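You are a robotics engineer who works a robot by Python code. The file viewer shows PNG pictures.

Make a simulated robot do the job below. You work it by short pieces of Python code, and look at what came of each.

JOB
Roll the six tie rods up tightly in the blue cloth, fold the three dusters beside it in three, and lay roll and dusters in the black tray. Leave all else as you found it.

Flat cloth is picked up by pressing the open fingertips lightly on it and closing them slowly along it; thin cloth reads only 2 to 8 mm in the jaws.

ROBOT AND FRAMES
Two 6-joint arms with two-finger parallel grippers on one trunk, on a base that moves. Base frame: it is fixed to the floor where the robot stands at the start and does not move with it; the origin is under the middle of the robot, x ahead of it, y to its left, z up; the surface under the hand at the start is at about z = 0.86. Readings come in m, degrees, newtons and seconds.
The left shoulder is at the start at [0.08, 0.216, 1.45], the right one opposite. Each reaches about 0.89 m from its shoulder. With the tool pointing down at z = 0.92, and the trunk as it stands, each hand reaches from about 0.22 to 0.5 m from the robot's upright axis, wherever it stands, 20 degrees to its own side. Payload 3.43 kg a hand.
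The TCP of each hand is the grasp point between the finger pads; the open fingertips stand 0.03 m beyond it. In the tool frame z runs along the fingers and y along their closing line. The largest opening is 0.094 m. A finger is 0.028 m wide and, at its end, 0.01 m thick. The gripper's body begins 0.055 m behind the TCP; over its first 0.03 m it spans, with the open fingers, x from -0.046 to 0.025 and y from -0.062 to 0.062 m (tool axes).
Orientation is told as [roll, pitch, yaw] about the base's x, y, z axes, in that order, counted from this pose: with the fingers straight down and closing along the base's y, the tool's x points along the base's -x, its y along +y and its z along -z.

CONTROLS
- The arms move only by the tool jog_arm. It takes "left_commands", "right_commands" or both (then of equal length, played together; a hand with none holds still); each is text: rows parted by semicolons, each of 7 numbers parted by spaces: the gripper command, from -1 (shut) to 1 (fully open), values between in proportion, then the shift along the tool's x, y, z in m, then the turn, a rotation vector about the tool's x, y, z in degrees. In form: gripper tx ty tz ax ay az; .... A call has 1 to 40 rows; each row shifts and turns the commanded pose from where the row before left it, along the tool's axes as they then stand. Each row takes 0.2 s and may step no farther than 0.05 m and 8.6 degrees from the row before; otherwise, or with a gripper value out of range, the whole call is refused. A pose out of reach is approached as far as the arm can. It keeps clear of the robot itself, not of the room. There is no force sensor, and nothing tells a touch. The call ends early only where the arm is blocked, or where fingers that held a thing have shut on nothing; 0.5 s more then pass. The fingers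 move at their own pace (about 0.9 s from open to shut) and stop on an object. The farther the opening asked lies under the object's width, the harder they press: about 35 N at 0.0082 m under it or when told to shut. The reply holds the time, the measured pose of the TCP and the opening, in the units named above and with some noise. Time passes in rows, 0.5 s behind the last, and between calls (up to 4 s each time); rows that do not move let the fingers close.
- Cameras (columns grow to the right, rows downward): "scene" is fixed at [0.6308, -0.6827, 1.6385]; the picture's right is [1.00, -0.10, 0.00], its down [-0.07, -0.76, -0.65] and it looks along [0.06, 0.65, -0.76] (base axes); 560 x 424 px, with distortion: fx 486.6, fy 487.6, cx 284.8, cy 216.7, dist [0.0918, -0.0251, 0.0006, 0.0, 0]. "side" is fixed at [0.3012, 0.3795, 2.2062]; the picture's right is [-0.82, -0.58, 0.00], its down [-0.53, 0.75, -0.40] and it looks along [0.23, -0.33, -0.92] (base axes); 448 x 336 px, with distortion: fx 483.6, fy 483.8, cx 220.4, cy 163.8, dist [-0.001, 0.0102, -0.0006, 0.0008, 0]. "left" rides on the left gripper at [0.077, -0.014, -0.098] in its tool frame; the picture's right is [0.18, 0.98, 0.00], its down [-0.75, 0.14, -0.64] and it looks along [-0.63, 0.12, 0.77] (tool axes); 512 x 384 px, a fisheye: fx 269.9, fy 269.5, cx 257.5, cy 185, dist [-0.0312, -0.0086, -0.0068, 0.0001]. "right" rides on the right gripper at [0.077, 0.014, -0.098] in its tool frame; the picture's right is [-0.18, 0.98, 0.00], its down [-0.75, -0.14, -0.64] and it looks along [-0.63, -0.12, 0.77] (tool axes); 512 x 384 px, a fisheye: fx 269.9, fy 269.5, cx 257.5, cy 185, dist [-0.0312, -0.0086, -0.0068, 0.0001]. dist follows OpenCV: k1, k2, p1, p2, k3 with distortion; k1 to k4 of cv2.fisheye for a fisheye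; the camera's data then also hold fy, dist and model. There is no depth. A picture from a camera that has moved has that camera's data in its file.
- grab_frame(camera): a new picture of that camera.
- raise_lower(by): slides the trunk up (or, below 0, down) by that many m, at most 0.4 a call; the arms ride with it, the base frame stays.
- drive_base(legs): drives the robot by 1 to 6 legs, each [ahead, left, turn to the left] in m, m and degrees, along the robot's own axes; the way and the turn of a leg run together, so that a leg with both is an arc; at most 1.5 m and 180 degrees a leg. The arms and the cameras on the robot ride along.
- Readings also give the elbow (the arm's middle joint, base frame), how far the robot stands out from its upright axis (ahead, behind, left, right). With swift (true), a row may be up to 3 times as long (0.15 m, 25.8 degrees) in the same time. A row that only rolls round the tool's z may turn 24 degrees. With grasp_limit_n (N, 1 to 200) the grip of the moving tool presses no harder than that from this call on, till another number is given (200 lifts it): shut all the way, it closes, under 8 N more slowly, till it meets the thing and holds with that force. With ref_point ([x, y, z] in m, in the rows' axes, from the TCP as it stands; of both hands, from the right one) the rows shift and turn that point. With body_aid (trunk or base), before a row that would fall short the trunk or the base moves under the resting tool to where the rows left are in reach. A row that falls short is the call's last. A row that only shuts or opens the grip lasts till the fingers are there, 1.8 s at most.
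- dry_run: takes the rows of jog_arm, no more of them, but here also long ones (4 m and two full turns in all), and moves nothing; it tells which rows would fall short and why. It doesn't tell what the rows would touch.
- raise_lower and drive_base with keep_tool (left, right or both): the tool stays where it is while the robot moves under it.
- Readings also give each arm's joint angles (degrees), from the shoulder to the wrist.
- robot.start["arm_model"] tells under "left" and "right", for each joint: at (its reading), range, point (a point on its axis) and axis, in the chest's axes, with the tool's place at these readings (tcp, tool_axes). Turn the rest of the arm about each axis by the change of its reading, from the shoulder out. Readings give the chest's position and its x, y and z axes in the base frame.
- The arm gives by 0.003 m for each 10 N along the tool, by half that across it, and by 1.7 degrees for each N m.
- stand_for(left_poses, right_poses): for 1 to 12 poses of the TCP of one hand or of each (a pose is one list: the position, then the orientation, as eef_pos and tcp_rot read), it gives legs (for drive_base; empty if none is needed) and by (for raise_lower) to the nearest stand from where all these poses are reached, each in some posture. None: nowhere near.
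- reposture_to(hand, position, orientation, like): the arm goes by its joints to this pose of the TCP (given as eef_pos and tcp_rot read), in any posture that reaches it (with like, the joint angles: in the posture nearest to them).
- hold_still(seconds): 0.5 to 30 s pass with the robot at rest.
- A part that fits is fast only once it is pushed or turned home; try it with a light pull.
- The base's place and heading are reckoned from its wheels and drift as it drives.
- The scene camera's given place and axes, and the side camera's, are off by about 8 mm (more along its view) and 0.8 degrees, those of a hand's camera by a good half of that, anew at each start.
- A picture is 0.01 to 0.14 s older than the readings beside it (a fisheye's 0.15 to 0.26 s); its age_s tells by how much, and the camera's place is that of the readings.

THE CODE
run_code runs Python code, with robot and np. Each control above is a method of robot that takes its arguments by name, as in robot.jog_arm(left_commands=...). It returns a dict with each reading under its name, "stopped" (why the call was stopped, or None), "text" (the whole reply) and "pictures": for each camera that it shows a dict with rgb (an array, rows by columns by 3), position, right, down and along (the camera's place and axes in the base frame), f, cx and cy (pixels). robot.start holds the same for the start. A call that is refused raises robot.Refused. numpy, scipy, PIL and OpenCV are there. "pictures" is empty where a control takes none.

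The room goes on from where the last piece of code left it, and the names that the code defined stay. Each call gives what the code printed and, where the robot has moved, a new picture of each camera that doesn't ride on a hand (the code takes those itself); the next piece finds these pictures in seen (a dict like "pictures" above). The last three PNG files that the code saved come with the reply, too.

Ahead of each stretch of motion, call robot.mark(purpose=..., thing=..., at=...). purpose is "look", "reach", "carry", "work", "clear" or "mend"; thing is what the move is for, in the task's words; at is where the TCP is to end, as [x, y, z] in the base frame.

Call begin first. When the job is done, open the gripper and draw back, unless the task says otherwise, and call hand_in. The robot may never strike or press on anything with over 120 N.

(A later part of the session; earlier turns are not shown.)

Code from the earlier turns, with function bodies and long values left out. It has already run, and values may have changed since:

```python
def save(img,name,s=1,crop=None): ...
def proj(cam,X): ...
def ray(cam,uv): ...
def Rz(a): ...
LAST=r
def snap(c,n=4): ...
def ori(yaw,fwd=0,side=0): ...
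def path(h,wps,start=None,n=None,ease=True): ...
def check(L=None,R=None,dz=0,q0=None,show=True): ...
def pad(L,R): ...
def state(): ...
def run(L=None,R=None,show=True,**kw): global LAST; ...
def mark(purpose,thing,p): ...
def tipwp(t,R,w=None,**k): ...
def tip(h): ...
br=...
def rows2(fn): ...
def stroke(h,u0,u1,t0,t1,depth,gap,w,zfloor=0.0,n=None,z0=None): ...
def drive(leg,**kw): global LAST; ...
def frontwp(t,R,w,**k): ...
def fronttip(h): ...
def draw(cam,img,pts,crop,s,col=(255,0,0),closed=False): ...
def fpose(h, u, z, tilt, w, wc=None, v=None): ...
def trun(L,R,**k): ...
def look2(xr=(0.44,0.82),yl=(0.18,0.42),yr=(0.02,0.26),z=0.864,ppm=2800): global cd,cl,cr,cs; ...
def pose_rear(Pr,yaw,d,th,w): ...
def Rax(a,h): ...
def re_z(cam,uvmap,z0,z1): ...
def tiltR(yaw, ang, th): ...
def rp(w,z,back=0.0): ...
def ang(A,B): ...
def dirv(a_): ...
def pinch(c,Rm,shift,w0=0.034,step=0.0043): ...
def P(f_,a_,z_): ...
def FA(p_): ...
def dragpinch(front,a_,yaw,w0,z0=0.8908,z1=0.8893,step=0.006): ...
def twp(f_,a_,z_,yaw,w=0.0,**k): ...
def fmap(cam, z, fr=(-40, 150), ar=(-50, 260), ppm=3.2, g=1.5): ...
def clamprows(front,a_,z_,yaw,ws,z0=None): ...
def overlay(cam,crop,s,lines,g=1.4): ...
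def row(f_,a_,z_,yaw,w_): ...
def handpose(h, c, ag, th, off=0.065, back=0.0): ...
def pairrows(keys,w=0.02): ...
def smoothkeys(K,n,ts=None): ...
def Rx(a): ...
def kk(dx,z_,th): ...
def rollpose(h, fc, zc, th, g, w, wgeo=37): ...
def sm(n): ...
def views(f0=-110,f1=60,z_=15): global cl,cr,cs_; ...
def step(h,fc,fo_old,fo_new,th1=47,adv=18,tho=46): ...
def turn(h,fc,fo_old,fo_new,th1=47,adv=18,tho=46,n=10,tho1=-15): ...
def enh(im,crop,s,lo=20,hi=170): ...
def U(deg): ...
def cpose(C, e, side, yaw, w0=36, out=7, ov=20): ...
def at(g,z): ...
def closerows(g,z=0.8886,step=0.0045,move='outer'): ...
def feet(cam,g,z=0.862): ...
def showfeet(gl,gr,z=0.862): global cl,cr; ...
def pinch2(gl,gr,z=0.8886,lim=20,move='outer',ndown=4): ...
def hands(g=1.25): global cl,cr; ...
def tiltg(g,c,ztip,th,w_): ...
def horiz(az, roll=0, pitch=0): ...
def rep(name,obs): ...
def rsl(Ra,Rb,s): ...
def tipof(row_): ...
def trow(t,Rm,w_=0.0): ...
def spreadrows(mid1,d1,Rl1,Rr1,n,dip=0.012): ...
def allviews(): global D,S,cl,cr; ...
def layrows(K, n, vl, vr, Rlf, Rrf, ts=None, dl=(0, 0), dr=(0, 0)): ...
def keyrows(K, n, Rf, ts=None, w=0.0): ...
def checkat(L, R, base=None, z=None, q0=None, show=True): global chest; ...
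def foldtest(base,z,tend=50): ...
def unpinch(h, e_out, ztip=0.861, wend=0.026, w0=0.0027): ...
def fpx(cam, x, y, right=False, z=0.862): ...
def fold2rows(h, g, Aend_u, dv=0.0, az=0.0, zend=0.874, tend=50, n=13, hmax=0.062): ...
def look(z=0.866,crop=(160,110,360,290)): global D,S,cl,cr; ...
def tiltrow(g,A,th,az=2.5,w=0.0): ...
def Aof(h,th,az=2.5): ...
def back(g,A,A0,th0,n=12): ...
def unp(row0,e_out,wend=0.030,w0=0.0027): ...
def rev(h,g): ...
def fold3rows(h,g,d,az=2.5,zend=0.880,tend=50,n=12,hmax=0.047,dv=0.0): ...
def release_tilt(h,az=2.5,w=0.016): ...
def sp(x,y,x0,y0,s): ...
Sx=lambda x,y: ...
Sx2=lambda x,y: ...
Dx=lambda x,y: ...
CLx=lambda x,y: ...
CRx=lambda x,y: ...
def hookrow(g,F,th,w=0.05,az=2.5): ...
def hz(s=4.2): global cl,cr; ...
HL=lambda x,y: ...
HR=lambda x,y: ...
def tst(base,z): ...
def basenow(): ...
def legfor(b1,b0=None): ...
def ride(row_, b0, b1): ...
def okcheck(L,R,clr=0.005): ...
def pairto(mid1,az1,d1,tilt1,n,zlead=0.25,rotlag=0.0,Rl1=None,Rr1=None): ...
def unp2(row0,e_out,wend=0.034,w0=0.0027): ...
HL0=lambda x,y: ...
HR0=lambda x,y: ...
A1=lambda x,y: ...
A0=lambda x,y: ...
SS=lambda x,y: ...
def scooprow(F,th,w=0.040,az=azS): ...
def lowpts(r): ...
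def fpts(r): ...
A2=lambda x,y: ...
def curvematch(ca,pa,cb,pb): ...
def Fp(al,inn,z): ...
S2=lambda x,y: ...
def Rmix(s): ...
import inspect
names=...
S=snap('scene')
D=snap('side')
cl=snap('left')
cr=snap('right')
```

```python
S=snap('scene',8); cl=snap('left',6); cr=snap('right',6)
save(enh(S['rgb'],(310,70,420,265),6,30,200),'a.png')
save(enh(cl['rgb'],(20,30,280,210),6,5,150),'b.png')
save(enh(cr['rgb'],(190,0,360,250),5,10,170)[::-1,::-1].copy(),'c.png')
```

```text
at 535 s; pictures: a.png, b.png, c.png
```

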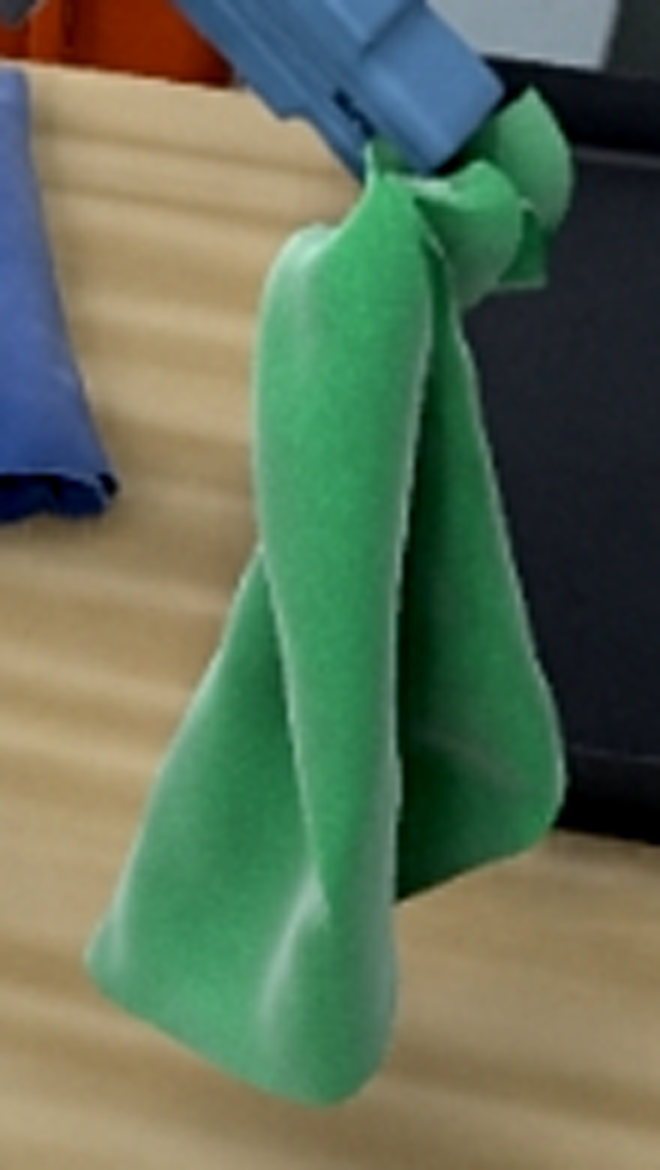

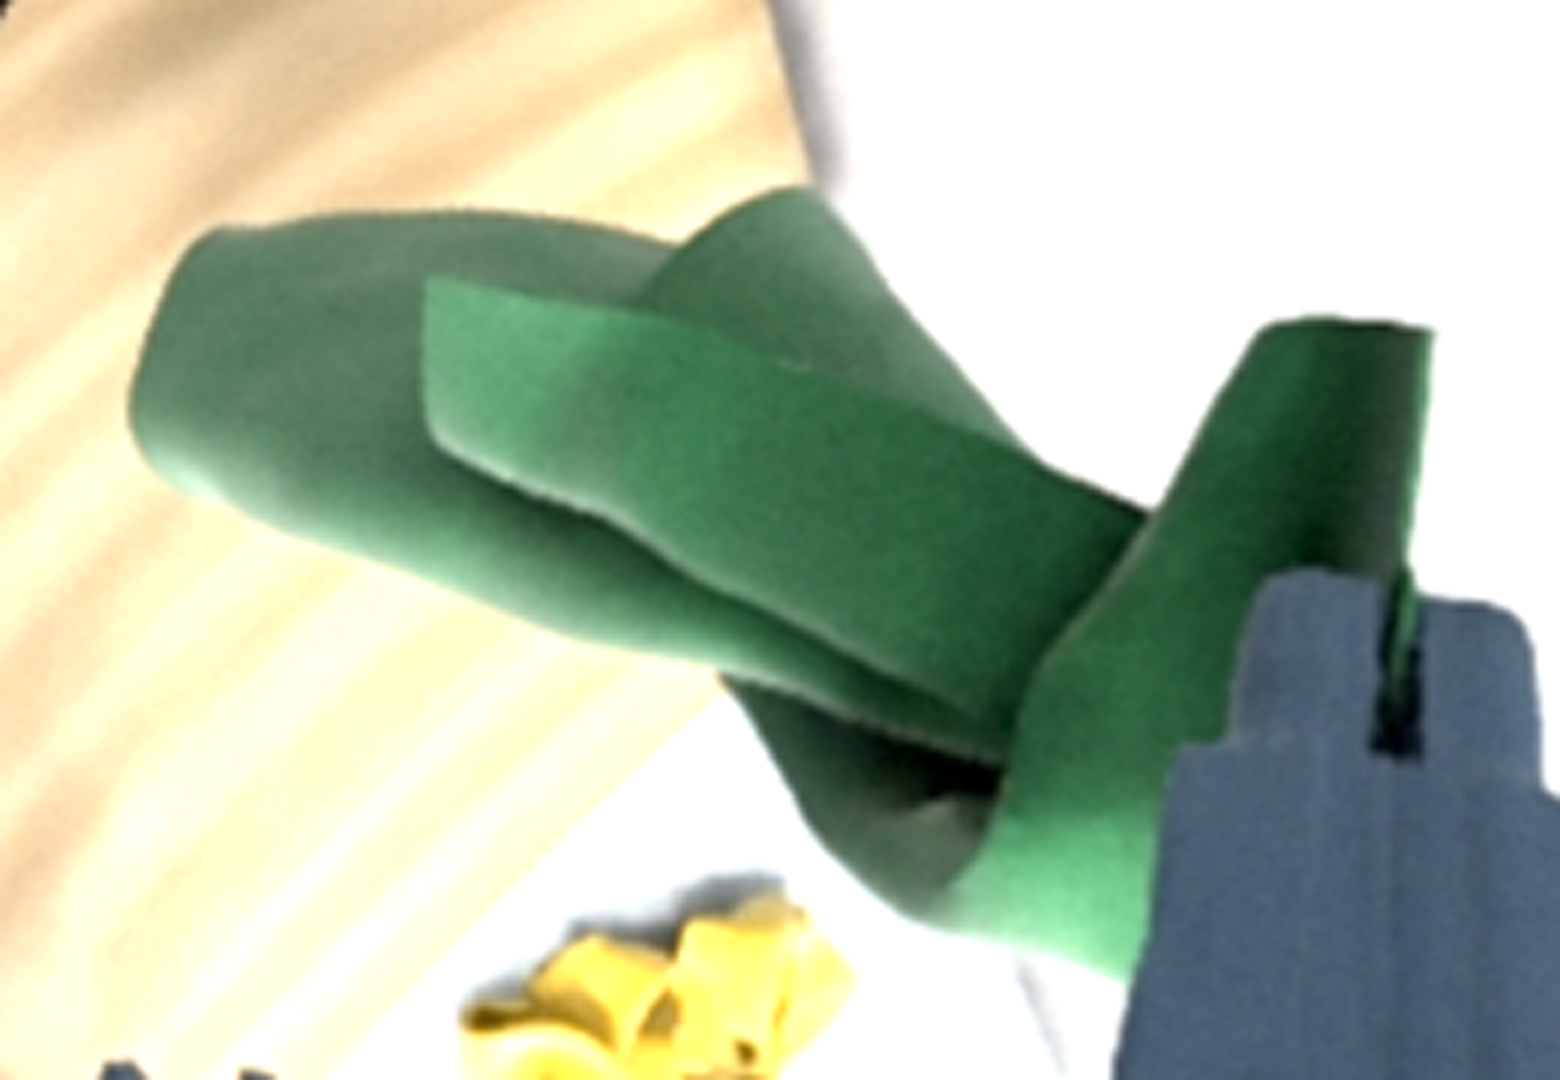

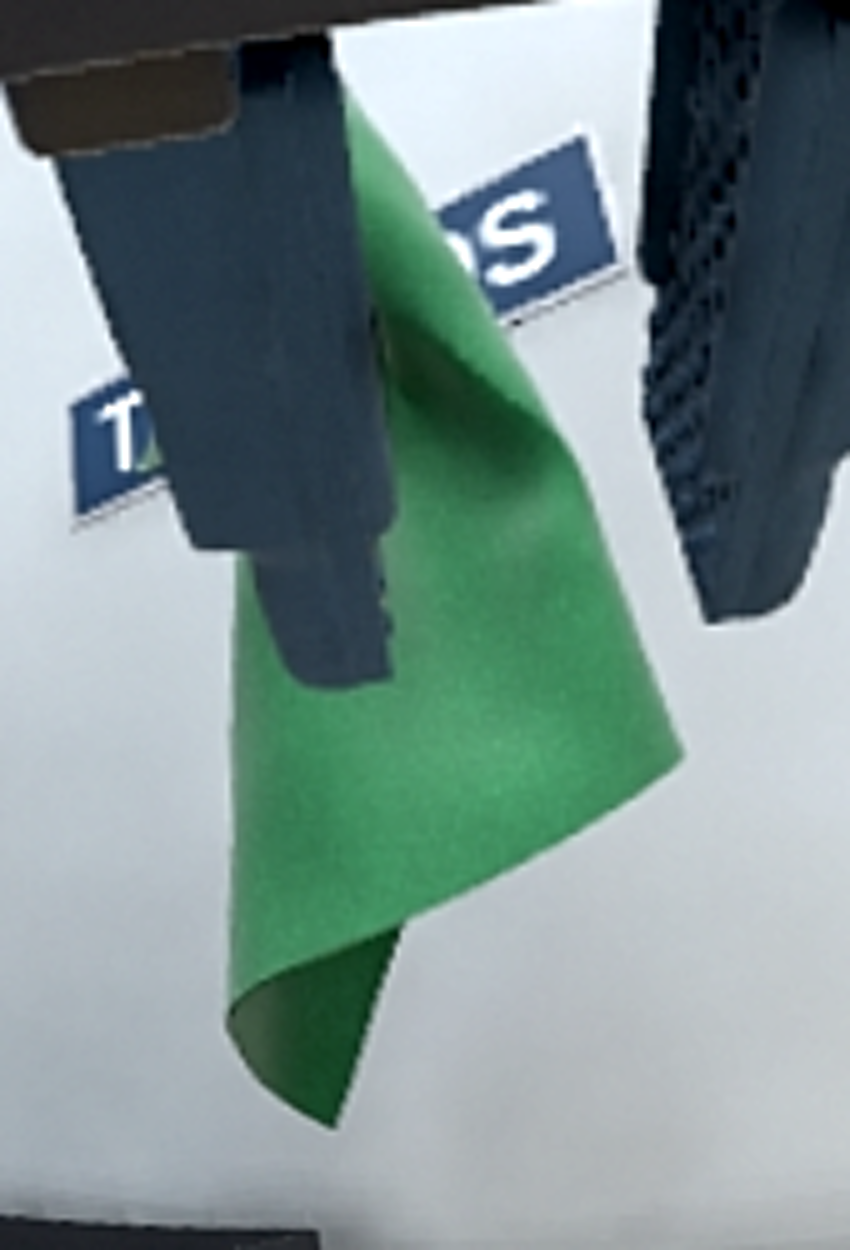

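```python
T0=tip('left'); print(T0)
def rc(x,y): return sp(850-x,1250-y,190,0,5)
def sc_(x,y): return sp(x,y,310,70,6)
def lc(x,y): return sp(x,y,20,30,6)
def inv_s(X): return ((np.ravel(proj(S,X))+0.5-[310,70])*6).round(0)
def inv_l(X): return ((np.ravel(proj(cl,X))+0.5-[20,30])*6).round(0)
def inv_r(X): return (np.array([850,1250])-(np.ravel(proj(cr,X))+0.5-[190,0])*5).round(0)
def along(cam,uv,ds):
    d_=ray(cam,uv); p_=np.array(cam['position'])
    for t_ in ds:
        X=p_+d_*t_; print('%.3f'%t_,X.round(3),'dist %.3f'%np.linalg.norm(X-T0),'S',inv_s(X),'L',inv_l(X),'R',inv_r(X))
print('left corner'); along(cl,lc(428,280),np.arange(0.24,0.40,0.015))
print('right sharp'); along(cr,rc(684,757),np.arange(0.18,0.34,0.015))
print('right bottom'); along(cr,rc(335,1128),np.arange(0.24,0.38,0.015))
print('right left-sil'); along(cr,rc(228,1020),np.arange(0.2,0.38,0.015))
```

```text
[0.8181 0.099  1.263 ]
left corner
0.240 [0.8   0.117 1.113] dist 0.153 S [293. 590.] L [428. 280.] R [174. 532.]
0.255 [0.804 0.111 1.099] dist 0.165 S [297. 644.] L [428. 280.] R [206. 577.]
0.270 [0.807 0.105 1.086] dist 0.177 S [302. 698.] L [428. 280.] R [240. 624.]
0.285 [0.811 0.099 1.073] dist 0.190 S [307. 750.] L [428. 280.] R [275. 672.]
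0.300 [0.815 0.093 1.06 ] dist 0.204 S [312. 801.] L [428. 280.] R [312. 722.]
0.315 [0.818 0.087 1.046] dist 0.217 S [316. 852.] L [428. 280.] R [349. 771.]
0.330 [0.822 0.081 1.033] dist 0.231 S [321. 902.] L [428. 280.] R [389. 822.]
0.345 [0.826 0.075 1.02 ] dist 0.245 S [326. 952.] L [428. 280.] R [429. 872.]
0.360 [0.829 0.069 1.007] dist 0.259 S [ 330. 1000.] L [428. 280.] R [470. 923.]
0.375 [0.833 0.063 0.993] dist 0.273 S [ 335. 1048.] L [428. 280.] R [511. 973.]
0.390 [0.837 0.057 0.98 ] dist 0.287 S [ 339. 1096.] L [428. 280.] R [ 554. 1023.]
right sharp
0.180 [ 0.732 -0.028  1.013] dist 0.293 S [ -89. 1202.] L [303. 880.] R [684. 757.]
0.195 [ 0.746 -0.023  1.015] dist 0.285 S [ -32. 1190.] L [335. 829.] R [684. 757.]
0.210 [ 0.76  -0.017  1.018] dist 0.278 S [  24. 1178.] L [369. 778.] R [684. 757.]
0.225 [ 0.773 -0.012  1.02 ] dist 0.270 S [  80. 1166.] L [406. 726.] R [684. 757.]
0.240 [ 0.787 -0.007  1.023] dist 0.264 S [ 137. 1154.] L [443. 674.] R [684. 757.]
0.255 [ 0.801 -0.001  1.025] dist 0.258 S [ 194. 1143.] L [483. 621.] R [684. 757.]
0.270 [0.815 0.004 1.028] dist 0.253 S [ 250. 1131.] L [524. 568.] R [684. 757.]
0.285 [0.828 0.01  1.03 ] dist 0.249 S [ 307. 1119.] L [566. 515.] R [684. 757.]
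0.300 [0.842 0.015 1.033] dist 0.246 S [ 365. 1107.] L [610. 462.] R [684. 757.]
0.315 [0.856 0.02  1.035] dist 0.244 S [ 422. 1095.] L [655. 409.] R [684. 757.]
0.330 [0.87  0.026 1.038] dist 0.242 S [ 480. 1083.] L [702. 357.] R [684. 757.]
right bottom
0.240 [0.754 0.057 0.968] dist 0.305 S [  48. 1066.] L [139. 498.] R [ 335. 1128.]
0.255 [0.766 0.066 0.967] dist 0.303 S [  94. 1051.] L [158. 433.] R [ 335. 1128.]
0.270 [0.777 0.075 0.966] dist 0.301 S [ 139. 1035.] L [179. 368.] R [ 335. 1128.]
0.285 [0.789 0.085 0.965] dist 0.300 S [ 183. 1020.] L [201. 302.] R [ 335. 1128.]
0.300 [0.801 0.094 0.964] dist 0.300 S [ 227. 1005.] L [225. 237.] R [ 335. 1128.]
0.315 [0.812 0.103 0.963] dist 0.300 S [271. 990.] L [251. 173.] R [ 335. 1128.]
0.330 [0.824 0.113 0.962] dist 0.301 S [314. 975.] L [278. 109.] R [ 335. 1128.]
0.345 [0.836 0.122 0.961] dist 0.303 S [357. 961.] L [307.  47.] R [ 335. 1128.]
0.360 [0.847 0.131 0.96 ] dist 0.306 S [399. 946.] L [337. -14.] R [ 335. 1128.]
0.375 [0.859 0.141 0.959] dist 0.310 S [441. 932.] L [368. -73.] R [ 335. 1128.]
right left-sil
0.200 [0.715 0.041 0.988] dist 0.299 S [ -94. 1039.] L [ 71. 697.] R [ 228. 1020.]
0.215 [0.726 0.051 0.989] dist 0.293 S [ -48. 1018.] L [ 82. 631.] R [ 228. 1020.]
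0.230 [0.737 0.061 0.989] dist 0.288 S [ -2. 997.] L [ 96. 564.] R [ 228. 1020.]
0.245 [0.748 0.072 0.99 ] dist 0.284 S [ 43. 976.] L [112. 496.] R [ 228. 1020.]
0.260 [0.759 0.082 0.99 ] dist 0.280 S [ 87. 956.] L [130. 426.] R [ 228. 1020.]
0.275 [0.77  0.092 0.99 ] dist 0.277 S [131. 936.] L [150. 356.] R [ 228. 1020.]
0.290 [0.782 0.102 0.991] dist 0.275 S [175. 916.] L [172. 286.] R [ 228. 1020.]
0.305 [0.793 0.112 0.991] dist 0.273 S [218. 896.] L [197. 215.] R [ 228. 1020.]
0.320 [0.804 0.122 0.991] dist 0.273 S [261. 876.] L [223. 144.] R [ 228. 1020.]
0.335 [0.815 0.132 0.992] dist 0.273 S [304. 857.] L [252.  74.] R [ 228. 1020.]
0.350 [0.826 0.142 0.992] dist 0.274 S [346. 837.] L [283.   4.] R [ 228. 1020.]
0.365 [0.837 0.152 0.993] dist 0.276 S [388. 818.] L [316. -64.] R [ 228. 1020.]
at 535 s; pictures: none, as the robot has not moved
```

```python
print('patch'); along(cr,rc(138,466),np.arange(0.26,0.46,0.02))
X=rep('farfold',[(S,sc_(556,825)),(cl,lc(790,188))])
X=rep('G1',[(S,sc_(530,90)),(cl,lc(1432,328))])
X=rep('flap2',[(S,sc_(545,285)),(cl,lc(1270,325))])
print('flap fold'); along(cl,lc(438,440),np.arange(0.21,0.36,0.02))
for az_,til,rol in [(-90,56,0),(-110,56,0),(-90,45,0),(-110,45,0),(-130,45,0),(-90,70,0),(-110,70,0)]:
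    for tp in [(0.74,0.10,1.25),(0.68,0.10,1.25),(0.68,0.15,1.22),(0.62,0.12,1.25)]:
        Rt=Rz(az_)@ori(-90,til)
        L=path('left',[tipwp(tp,Rt,0.0,v=0.03,a=7)])
        import io,contextlib
        f_=io.StringIO()
        with contextlib.redirect_stdout(f_): check(L,None)
        print(az_,til,tp,f_.getvalue().split('\n')[0][:140])
```

```text
patch
0.260 [0.738 0.069 1.094] dist 0.190 S [ 19. 729.] L [216. 742.] R [138. 466.]
0.280 [0.751 0.081 1.103] dist 0.175 S [ 80. 681.] L [252. 653.] R [138. 466.]
0.300 [0.764 0.093 1.111] dist 0.161 S [140. 633.] L [296. 556.] R [138. 466.]
0.320 [0.777 0.106 1.12 ] dist 0.149 S [201. 584.] L [348. 450.] R [138. 466.]
0.340 [0.79  0.118 1.128] dist 0.139 S [263. 536.] L [410. 337.] R [138. 466.]
0.360 [0.803 0.131 1.137] dist 0.131 S [324. 487.] L [483. 215.] R [138. 466.]
0.380 [0.816 0.143 1.145] dist 0.126 S [386. 438.] L [568.  88.] R [138. 466.]
0.400 [0.83  0.155 1.154] dist 0.123 S [448. 389.] L [665. -43.] R [138. 466.]
0.420 [0.843 0.168 1.163] dist 0.124 S [511. 339.] L [ 773. -175.] R [138. 466.]
0.440 [0.856 0.18  1.171] dist 0.128 S [574. 289.] L [ 893. -304.] R [138. 466.]
farfold [0.877 0.077 1.084] dist 0.189 [array([ 0.2, -0. ]), array([-0.2,  0.2])]
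G1 [0.833 0.132 1.259] dist 0.037 [array([-0.4,  0.3]), array([ 1.2, -0.6])]
flap2 [0.846 0.111 1.226] dist 0.048 [array([ 1. , -0.5]), array([-2. ,  1.1])]
flap fold
0.210 [0.783 0.112 1.145] dist 0.123 S [239. 500.] L [438. 440.] R [134. 388.]
0.230 [0.787 0.102 1.128] dist 0.138 S [242. 577.] L [438. 440.] R [177. 441.]
0.250 [0.791 0.092 1.111] dist 0.154 S [245. 653.] L [438. 440.] R [223. 497.]
0.270 [0.795 0.083 1.094] dist 0.171 S [248. 728.] L [438. 440.] R [273. 556.]
0.290 [0.799 0.073 1.077] dist 0.189 S [251. 801.] L [438. 440.] R [326. 618.]
0.310 [0.803 0.064 1.06 ] dist 0.207 S [254. 873.] L [438. 440.] R [383. 682.]
0.330 [0.807 0.054 1.043] dist 0.225 S [257. 944.] L [438. 440.] R [443. 748.]
0.350 [0.811 0.044 1.026] dist 0.244 S [ 260. 1014.] L [438. 440.] R [506. 816.]
-90 56 (0.74, 0.1, 1.25) left n 12 margins [ 88.  76.  11. 100.   2.  37.] bad [] maxstep 8 q end [   4.   18.  122.   64. -113. -135.]
-90 56 (0.68, 0.1, 1.25) left n 12 margins [87. 73.  7. 99.  1. 41.] bad [] maxstep 8 q end [   4.   10.  133.   65. -114. -131.]
-90 56 (0.68, 0.15, 1.22) left n 12 margins [88. 70.  7. 96. -2. 33.] bad [11] maxstep 9 q end [  13.    6.  131.   68. -117. -139.]
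-90 56 (0.62, 0.12, 1.25) left n 12 margins [87. 68.  2. 95. -2. 43.] bad [10, 11] maxstep 8 q end [   7.    2.  144.   69. -117. -129.]
-110 56 (0.74, 0.1, 1.25) left n 14 margins [88. 76. 11. 92. -8. 26.] bad [11, 12, 13] maxstep 9 q end [   3.   26.  108.   72. -123. -146.]
-110 56 (0.68, 0.1, 1.25) left n 14 margins [88. 75.  9. 89. -9. 32.] bad [11, 12, 13] maxstep 9 q end [   3.   19.  120.   75. -124. -140.]
-110 56 (0.68, 0.15, 1.22) left n 14 margins [ 88.  73.   9.  88. -13.  24.] bad [10, 11, 12, 13] maxstep 9 q end [  10.   15.  118.   76. -128. -148.]
-110 56 (0.62, 0.12, 1.25) left n 14 margins [ 88.  72.   6.  84. -11.  36.] bad [10, 11, 12, 13] maxstep 9 q end [   5.   11.  132.   80. -126. -136.]
-90 45 (0.74, 0.1, 1.25) left n 12 margins [ 88.  77.  11. 109.  -6.  40.] bad [9, 10, 11] maxstep 7 q end [   0.   22.  123.   55. -121. -132.]
-90 45 (0.68, 0.1, 1.25) left n 12 margins [ 87.  76.   8. 107.  -9.  46.] bad [9, 10, 11] maxstep 7 q end [  -1.   15.  134.   57. -124. -126.]
-90 45 (0.68, 0.15, 1.22) left n 12 margins [ 88.  73.   7. 105. -10.  37.] bad [9, 10, 11] maxstep 8 q end [   7.   11.  133.   59. -125. -135.]
-90 45 (0.62, 0.12, 1.25) left n 12 margins [ 87.  73.   1. 103. -12.  49.] bad [8, 9, 10, 11] maxstep 7 q end [   1.    8.  146.   61. -127. -123.]
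-110 45 (0.74, 0.1, 1.25) left n 14 margins [ 88.  77.  11. 101. -14.  27.] bad [9, 10, 11, 12, 13] maxstep 8 q end [  -0.   29.  111.   63. -129. -145.]
-110 45 (0.68, 0.1, 1.25) left n 14 margins [ 88.  76.   9.  97. -16.  34.] bad [9, 10, 11, 12, 13] maxstep 8 q end [  -2.   22.  123.   67. -131. -138.]
-110 45 (0.68, 0.15, 1.22) left n 14 margins [ 88.  75.   9.  97. -18.  26.] bad [9, 10, 11, 12, 13] maxstep 8 q end [   6.   18.  123.   67. -133. -146.]
-110 45 (0.62, 0.12, 1.25) left n 14 margins [ 87.  74.   6.  92. -18.  40.] bad [8, 9, 10, 11, 12, 13] maxstep 8 q end [   0.   15.  135.   72. -133. -132.]
-130 45 (0.74, 0.1, 1.25) left n 17 margins [ 88.  77.  12.  98. -22.  12.] bad [10, 11, 12, 13, 14, 15, 16] maxstep 8 q end [  -3.   35.   98.   66. -137. -160.]
-130 45 (0.68, 0.1, 1.25) left n 17 margins [ 88.  76.  10.  92. -24.  22.] bad [10, 11, 12, 13, 14, 15, 16] maxstep 8 q end [  -4.   28.  112.   72. -139. -150.]
-130 45 (0.68, 0.15, 1.22) left n 17 margins [ 88.  75.  10.  93. -27.  14.] bad [9, 10, 11, 12, 13, 14, 15, 16] maxstep 8 q end [   2.   24.  112.   71. -142. -158.]
-130 45 (0.62, 0.12, 1.25) left n 17 margins [ 87.  75.   8.  85. -26.  31.] bad [9, 10, 11, 12, 13, 14, 15, 16] maxstep 8 q end [  -3.   21.  125.   79. -141. -141.]
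-90 70 (0.74, 0.1, 1.25) left n 12 margins [88. 72. 10. 89. 12. 31.] bad [] maxstep 9 q end [   8.   12.  118.   75. -103. -141.]
-90 70 (0.68, 0.1, 1.25) left n 12 margins [88. 68.  8. 89. 11. 33.] bad [] maxstep 9 q end [   8.    4.  129.   75. -104. -139.]
-90 70 (0.68, 0.15, 1.22) left n 12 margins [88. 65.  8. 85.  6. 26.] bad [] maxstep 10 q end [  17.    2.  125.   79. -109. -146.]
-90 70 (0.62, 0.12, 1.25) left n 12 margins [87. 61.  3. 86.  8. 34.] bad [] maxstep 9 q end [  13.   -5.  139.   78. -107. -138.]
-110 70 (0.74, 0.1, 1.25) left n 14 margins [88. 74. 11. 81. -1. 22.] bad [13] maxstep 10 q end [   7.   23.  102.   83. -116. -150.]
-110 70 (0.68, 0.1, 1.25) left n 14 margins [88. 72.  9. 79. -1. 27.] bad [13] maxstep 9 q end [   6.   14.  115.   85. -116. -145.]
-110 70 (0.68, 0.15, 1.22) left n 14 margins [88. 70.  9. 78. -7. 20.] bad [12, 13] maxstep 10 q end [  14.   12.  112.   86. -122. -152.]
-110 70 (0.62, 0.12, 1.25) left n 14 margins [88. 68.  7. 75. -4. 30.] bad [12, 13] maxstep 10 q end [   9.    6.  126.   89. -119. -142.]
at 535 s; pictures: none, as the robot has not moved
```

```python
print([l for l in LAST['text'].split('\n') if 'trunk' in l])
for tp,az_,yw,til in [((0.76,-0.01,1.27),-48,-168,56),((0.75,-0.02,1.27),-55,-160,56),((0.75,0.0,1.27),-65,-150,56),((0.75,0.02,1.27),-75,-135,58)]:
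    Rt=Rz(az_)@ori(yw,til)
    L=path('left',[tipwp(tp,Rt,0.0,v=0.02,a=6.5)])
    R=path('right',[tipwp((0.66,-0.16,1.06),Rz(58)@ori(0,80),0.03,v=0.03,a=6.5)])
    print(tp,az_,yw); check(*pad(L,R))
```

```text
['trunk travel left (down, up): [-0.831, 0.009]']
(0.76, -0.01, 1.27) -48 -168
left n 16 margins [ 81.  75.  11. 153.  23.  -3.] bad [14, 15] maxstep 6 q end [ -26.   14.  133.   11.  -92. -175.]
right n 16 margins [69. 43. 42. 81. 11. 80.] bad [] maxstep 14 q end [  38.   -2.   92.   80. -104.  -92.]
arm clearance 0.248 at row 15
(0.75, -0.02, 1.27) -55 -160
left n 16 margins [ 82.  75.  11. 146.  23.   0.] bad [] maxstep 6 q end [ -25.   14.  132.   18.  -92. -172.]
right n 16 margins [69. 43. 42. 81. 11. 80.] bad [] maxstep 14 q end [  38.   -2.   92.   80. -104.  -92.]
arm clearance 0.239 at row 15
(0.75, 0.0, 1.27) -65 -150
left n 16 margins [ 86.  74.  11. 132.  19.   1.] bad [] maxstep 6 q end [ -17.   15.  131.   32.  -96. -171.]
right n 16 margins [69. 43. 42. 81. 11. 80.] bad [] maxstep 14 q end [  38.   -2.   92.   80. -104.  -92.]
arm clearance 0.252 at row 15
(0.75, 0.02, 1.27) -75 -135
left n 15 margins [ 87.  74.  11. 118.  16.   7.] bad [] maxstep 6 q end [ -10.   16.  127.   46.  -99. -165.]
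right n 15 margins [69. 43. 42. 81. 11. 80.] bad [] maxstep 14 q end [  38.   -2.   92.   80. -104.  -92.]
arm clearance 0.265 at row 14
at 535 s; pictures: none, as the robot has not moved
```

```python
Rt=Rz(-63)@ori(-150,56)
L=path('left',[tipwp((0.75,0.0,1.272),Rt,0.0,v=0.02,a=6.5)])
R=path('right',[tipwp((0.66,-0.16,1.06),Rz(58)@ori(0,80),0.03,v=0.03,a=6.5)],n=10)
L,R=pad(L,R); okcheck(L,R)
mark('reach','second corner of the green duster',R[-1][0])
run(L,R,grasp_limit_n=25)
S=snap('scene',8); cl=snap('left',4); cr=snap('right',6); D=snap('side',4)
save(enh(S['rgb'],(270,70,410,310),5,30,200),'a.png')
save(np.hstack([br(cl['rgb'],1.3),br(cr['rgb'],1.3)[::-1,::-1]]),'hands.png',1.8)
save(br(D['rgb'],1.3),'d.png',2.4)
```

```text
left n 15 margins [ 86.  74.  11. 134.  19.   3.] bad [] maxstep 6 q end [ -18.   15.  132.   30.  -96. -169.]
right n 15 margins [69. 43. 41. 81. 11. 80.] bad [] maxstep 9 q end [  38.   -2.   92.   80. -104.  -92.]
arm clearance 0.253 at row 14
left joints allow a turn about the tool's z of: [0.0, -340.0]
right joints allow a turn about the tool's z of: [260.0, -80.0]
left [0.7369 0.0212 1.2893] rpy [ 36.6  45.7 163. ] w 0.0023 err mm [-1.8 -1.   0.5] deg 0.2 q [ -18.   15.  132.   30.  -96. -169.]
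right [ 0.6433 -0.1854  1.0656] rpy [  1.3 -80.3  56.7] w 0.03 err mm [-1.  -0.3  0.4] deg 0.4 q [  39.   -2.   92.   80. -104.  -92.]
t 538.7 chest [0.252 0.117 1.499]
at 543 s; pictures: scene, side, a.png, hands.png, d.png
```

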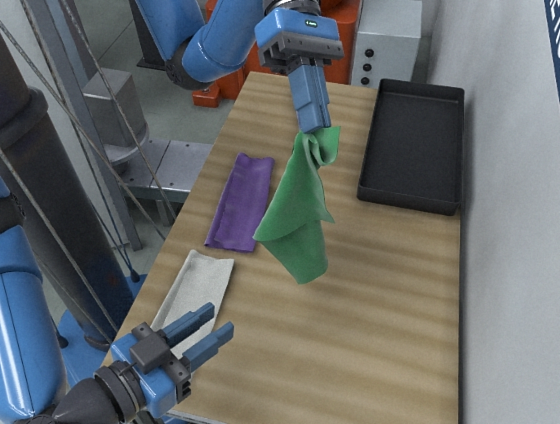

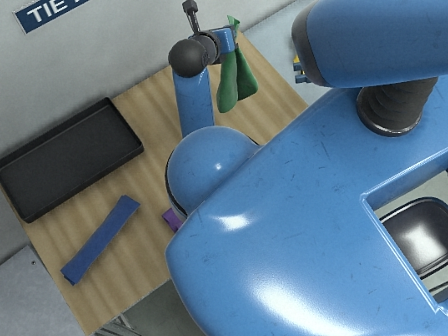

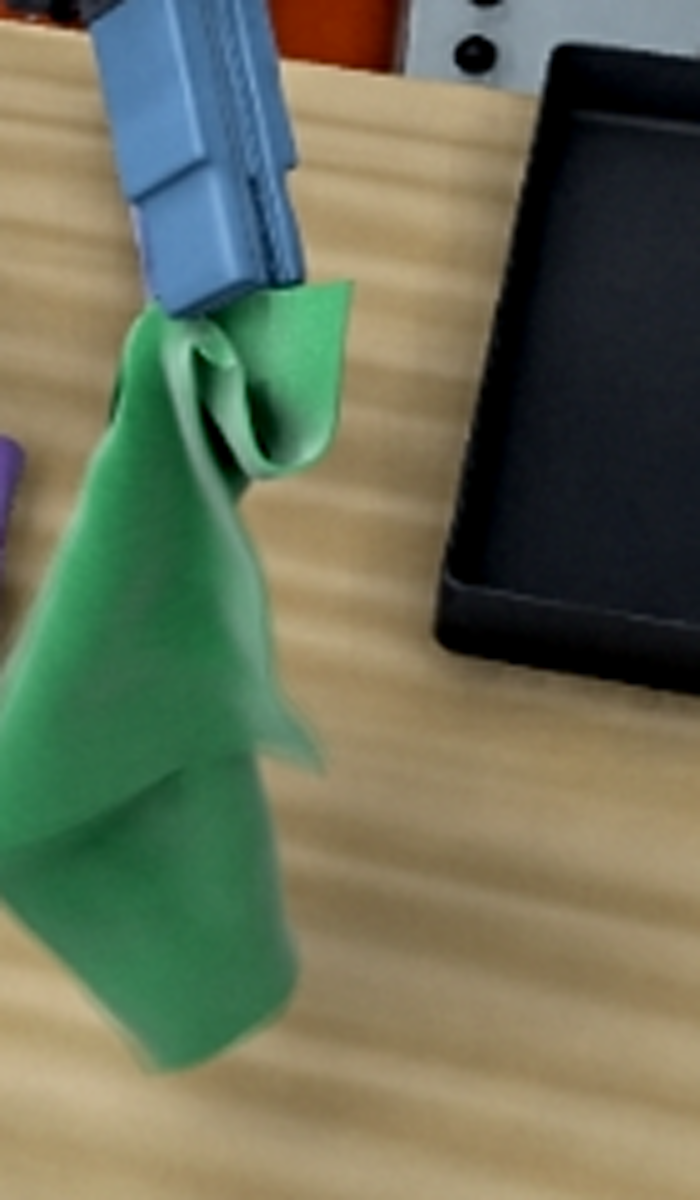

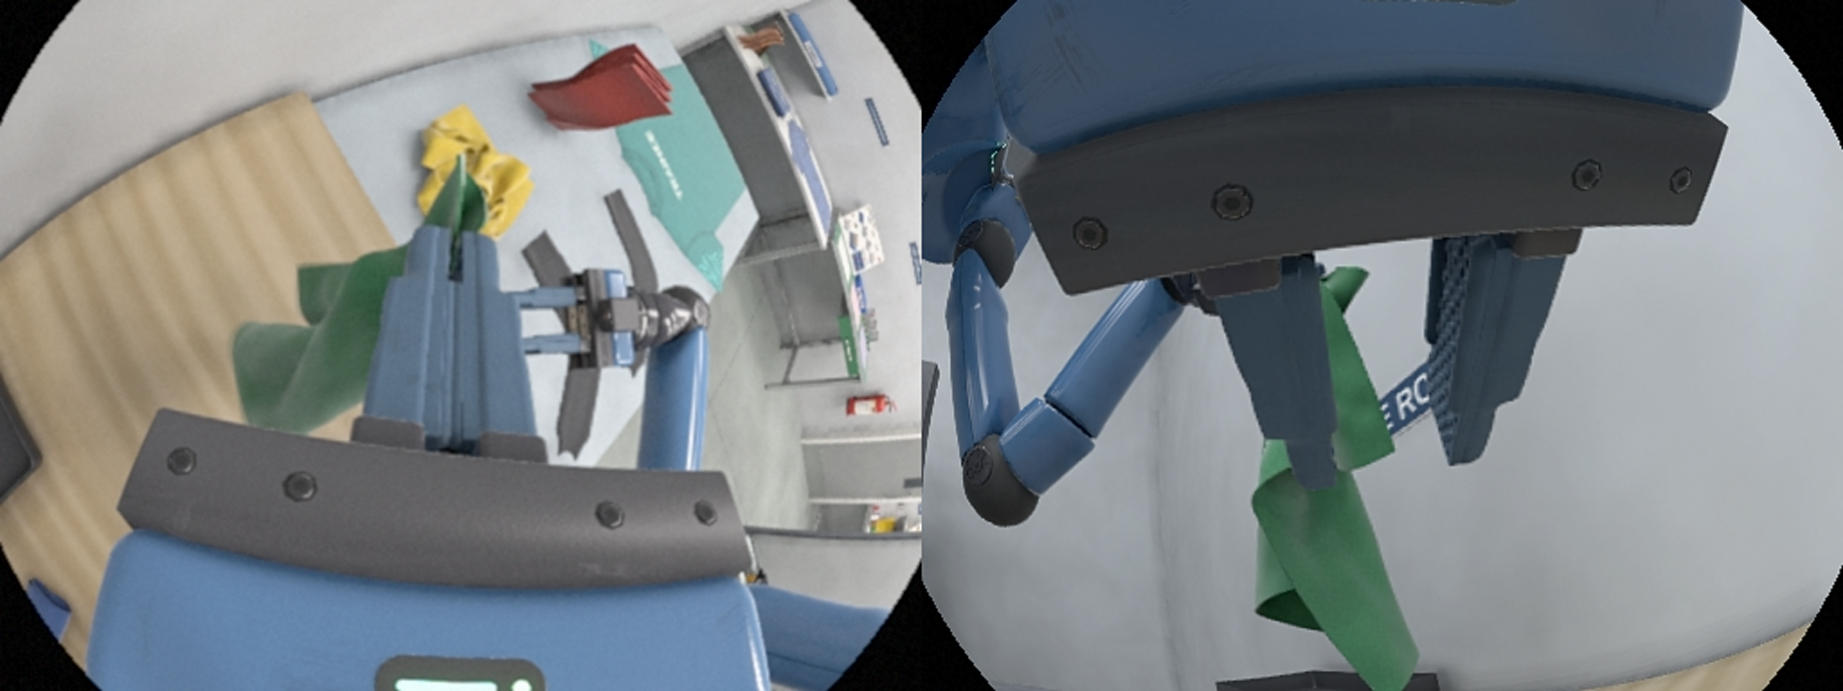

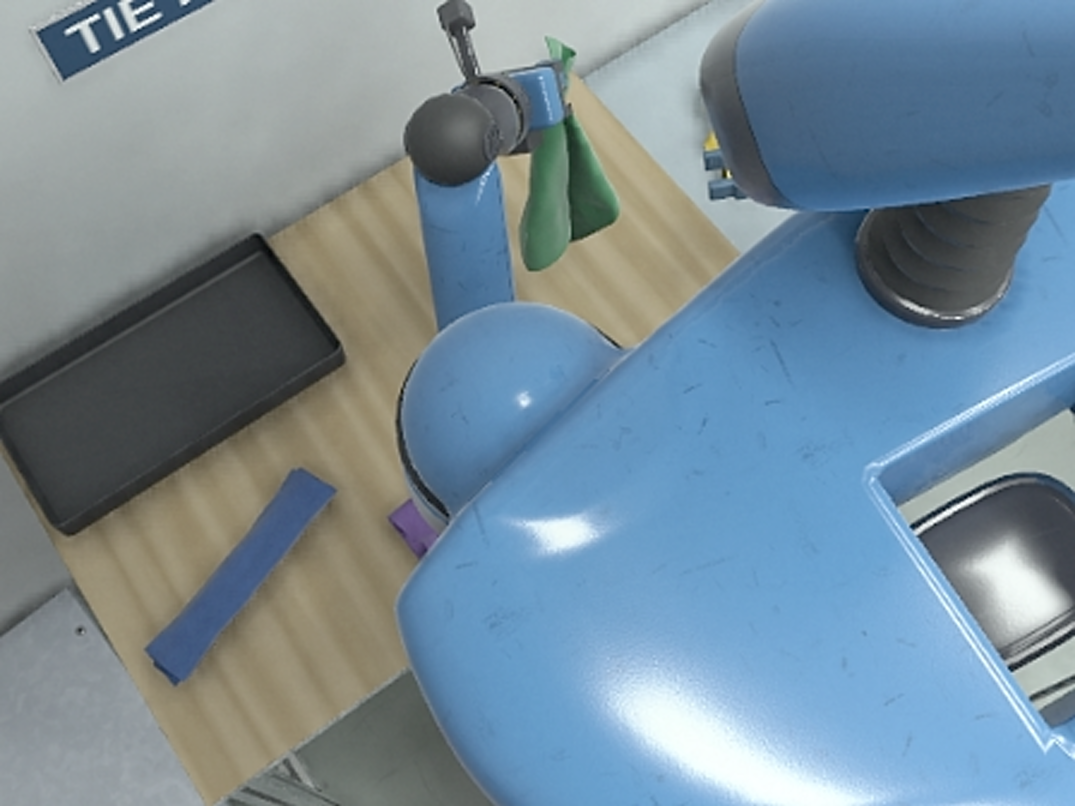

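```python
save(enh(S['rgb'],(245,115,355,295),7,30,200),'a.png')
save(enh(cl['rgb'],(110,70,290,250),6,5,170),'b.png')
save(enh(cr['rgb'],(210,0,350,250),5,10,170)[::-1,::-1].copy(),'c.png')
```

```text
at 543 s; pictures: a.png, b.png, c.png
```

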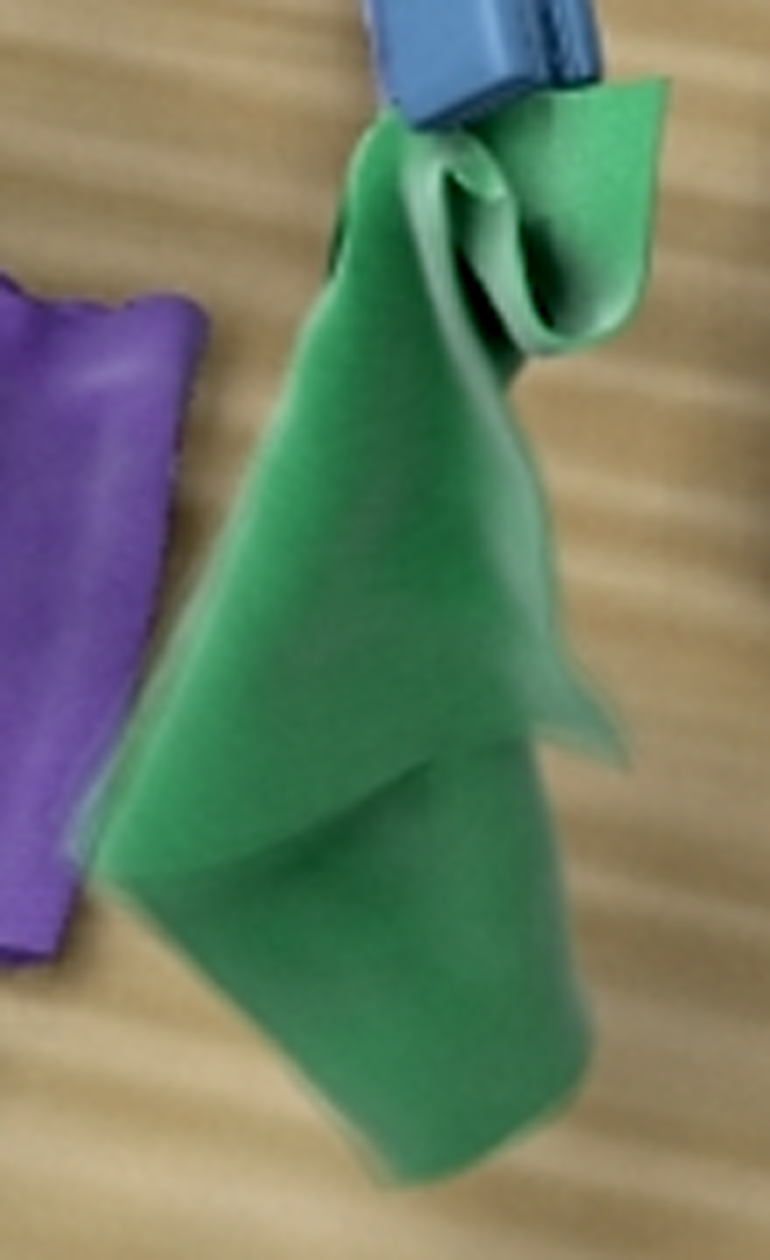

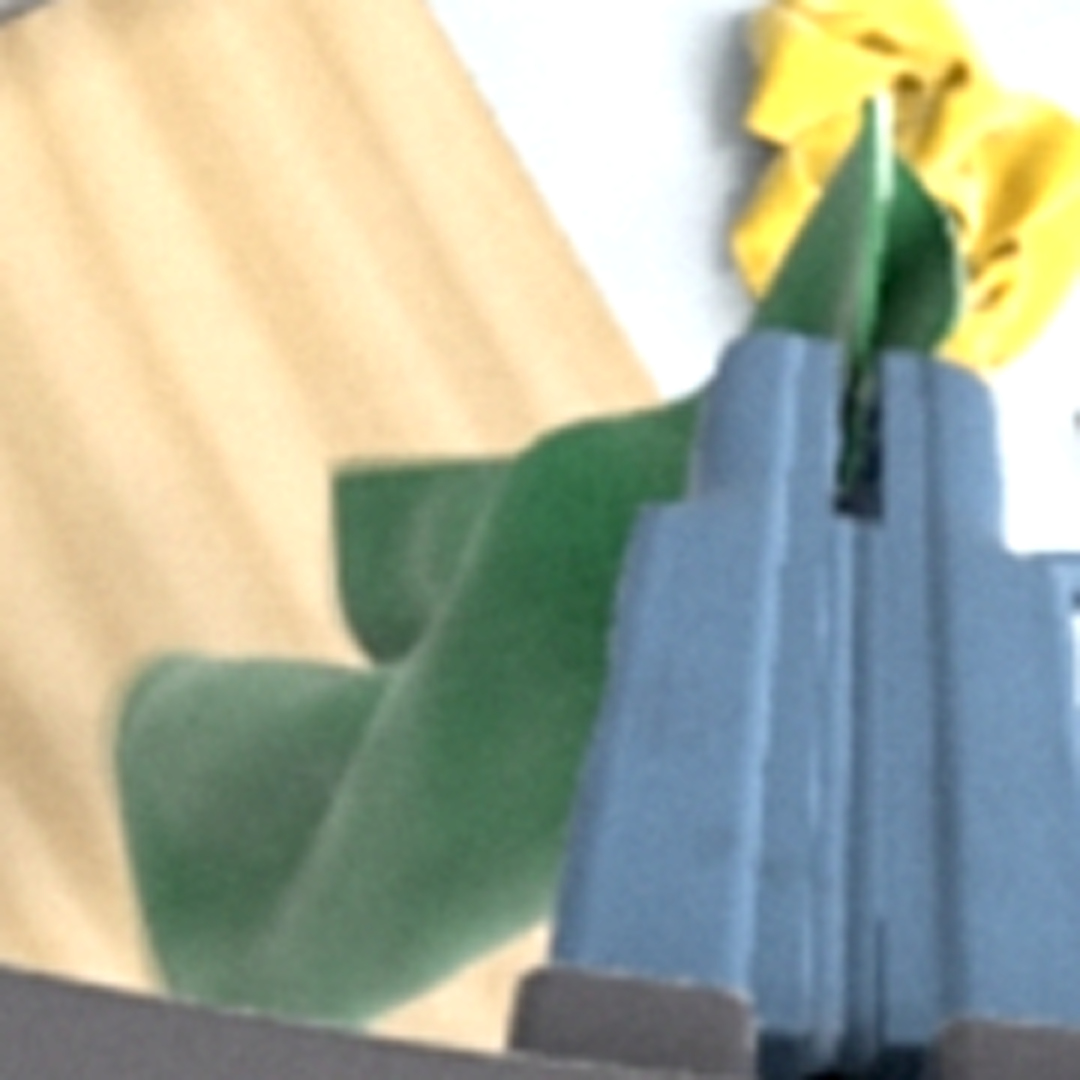

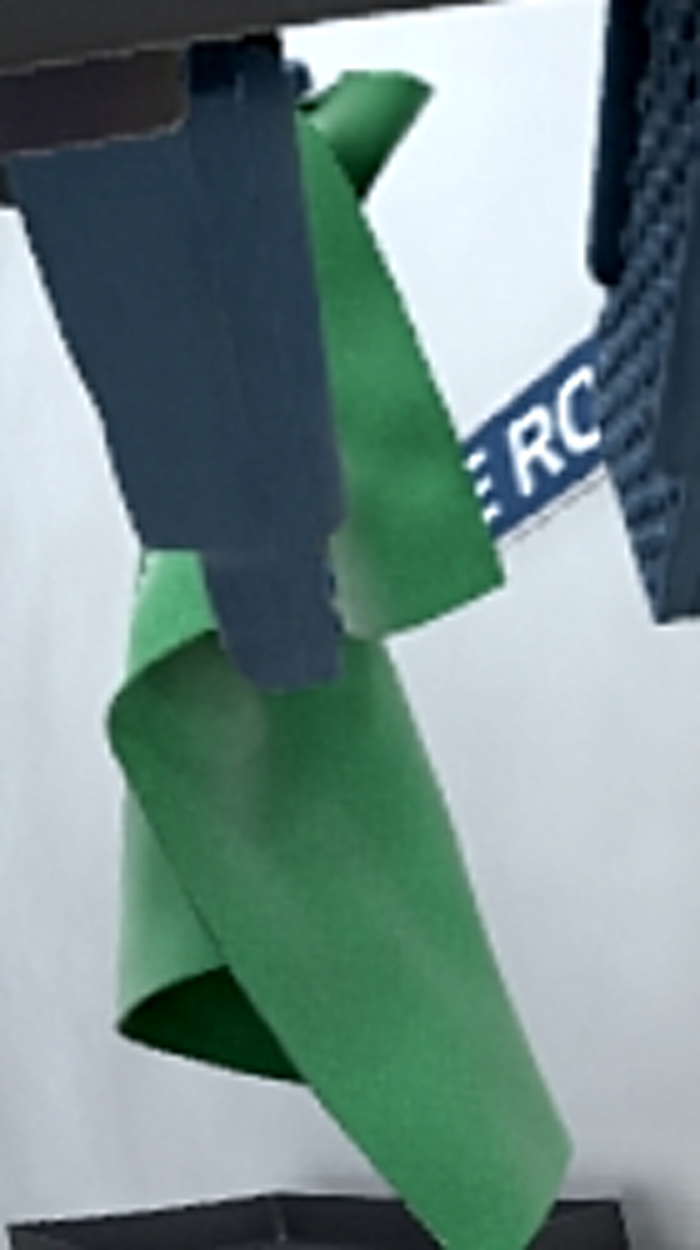

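```python
S=snap('scene',6); cl=snap('left',4); cr=snap('right',4)
save(enh(S['rgb'],(245,115,355,295),7,30,200),'a.png')
save(enh(cl['rgb'],(110,70,290,250),6,5,170),'b.png')
save(enh(cr['rgb'],(210,0,350,250),5,10,170)[::-1,::-1].copy(),'c.png')
```

```text
at 543 s; pictures: a.png, b.png, c.png
```

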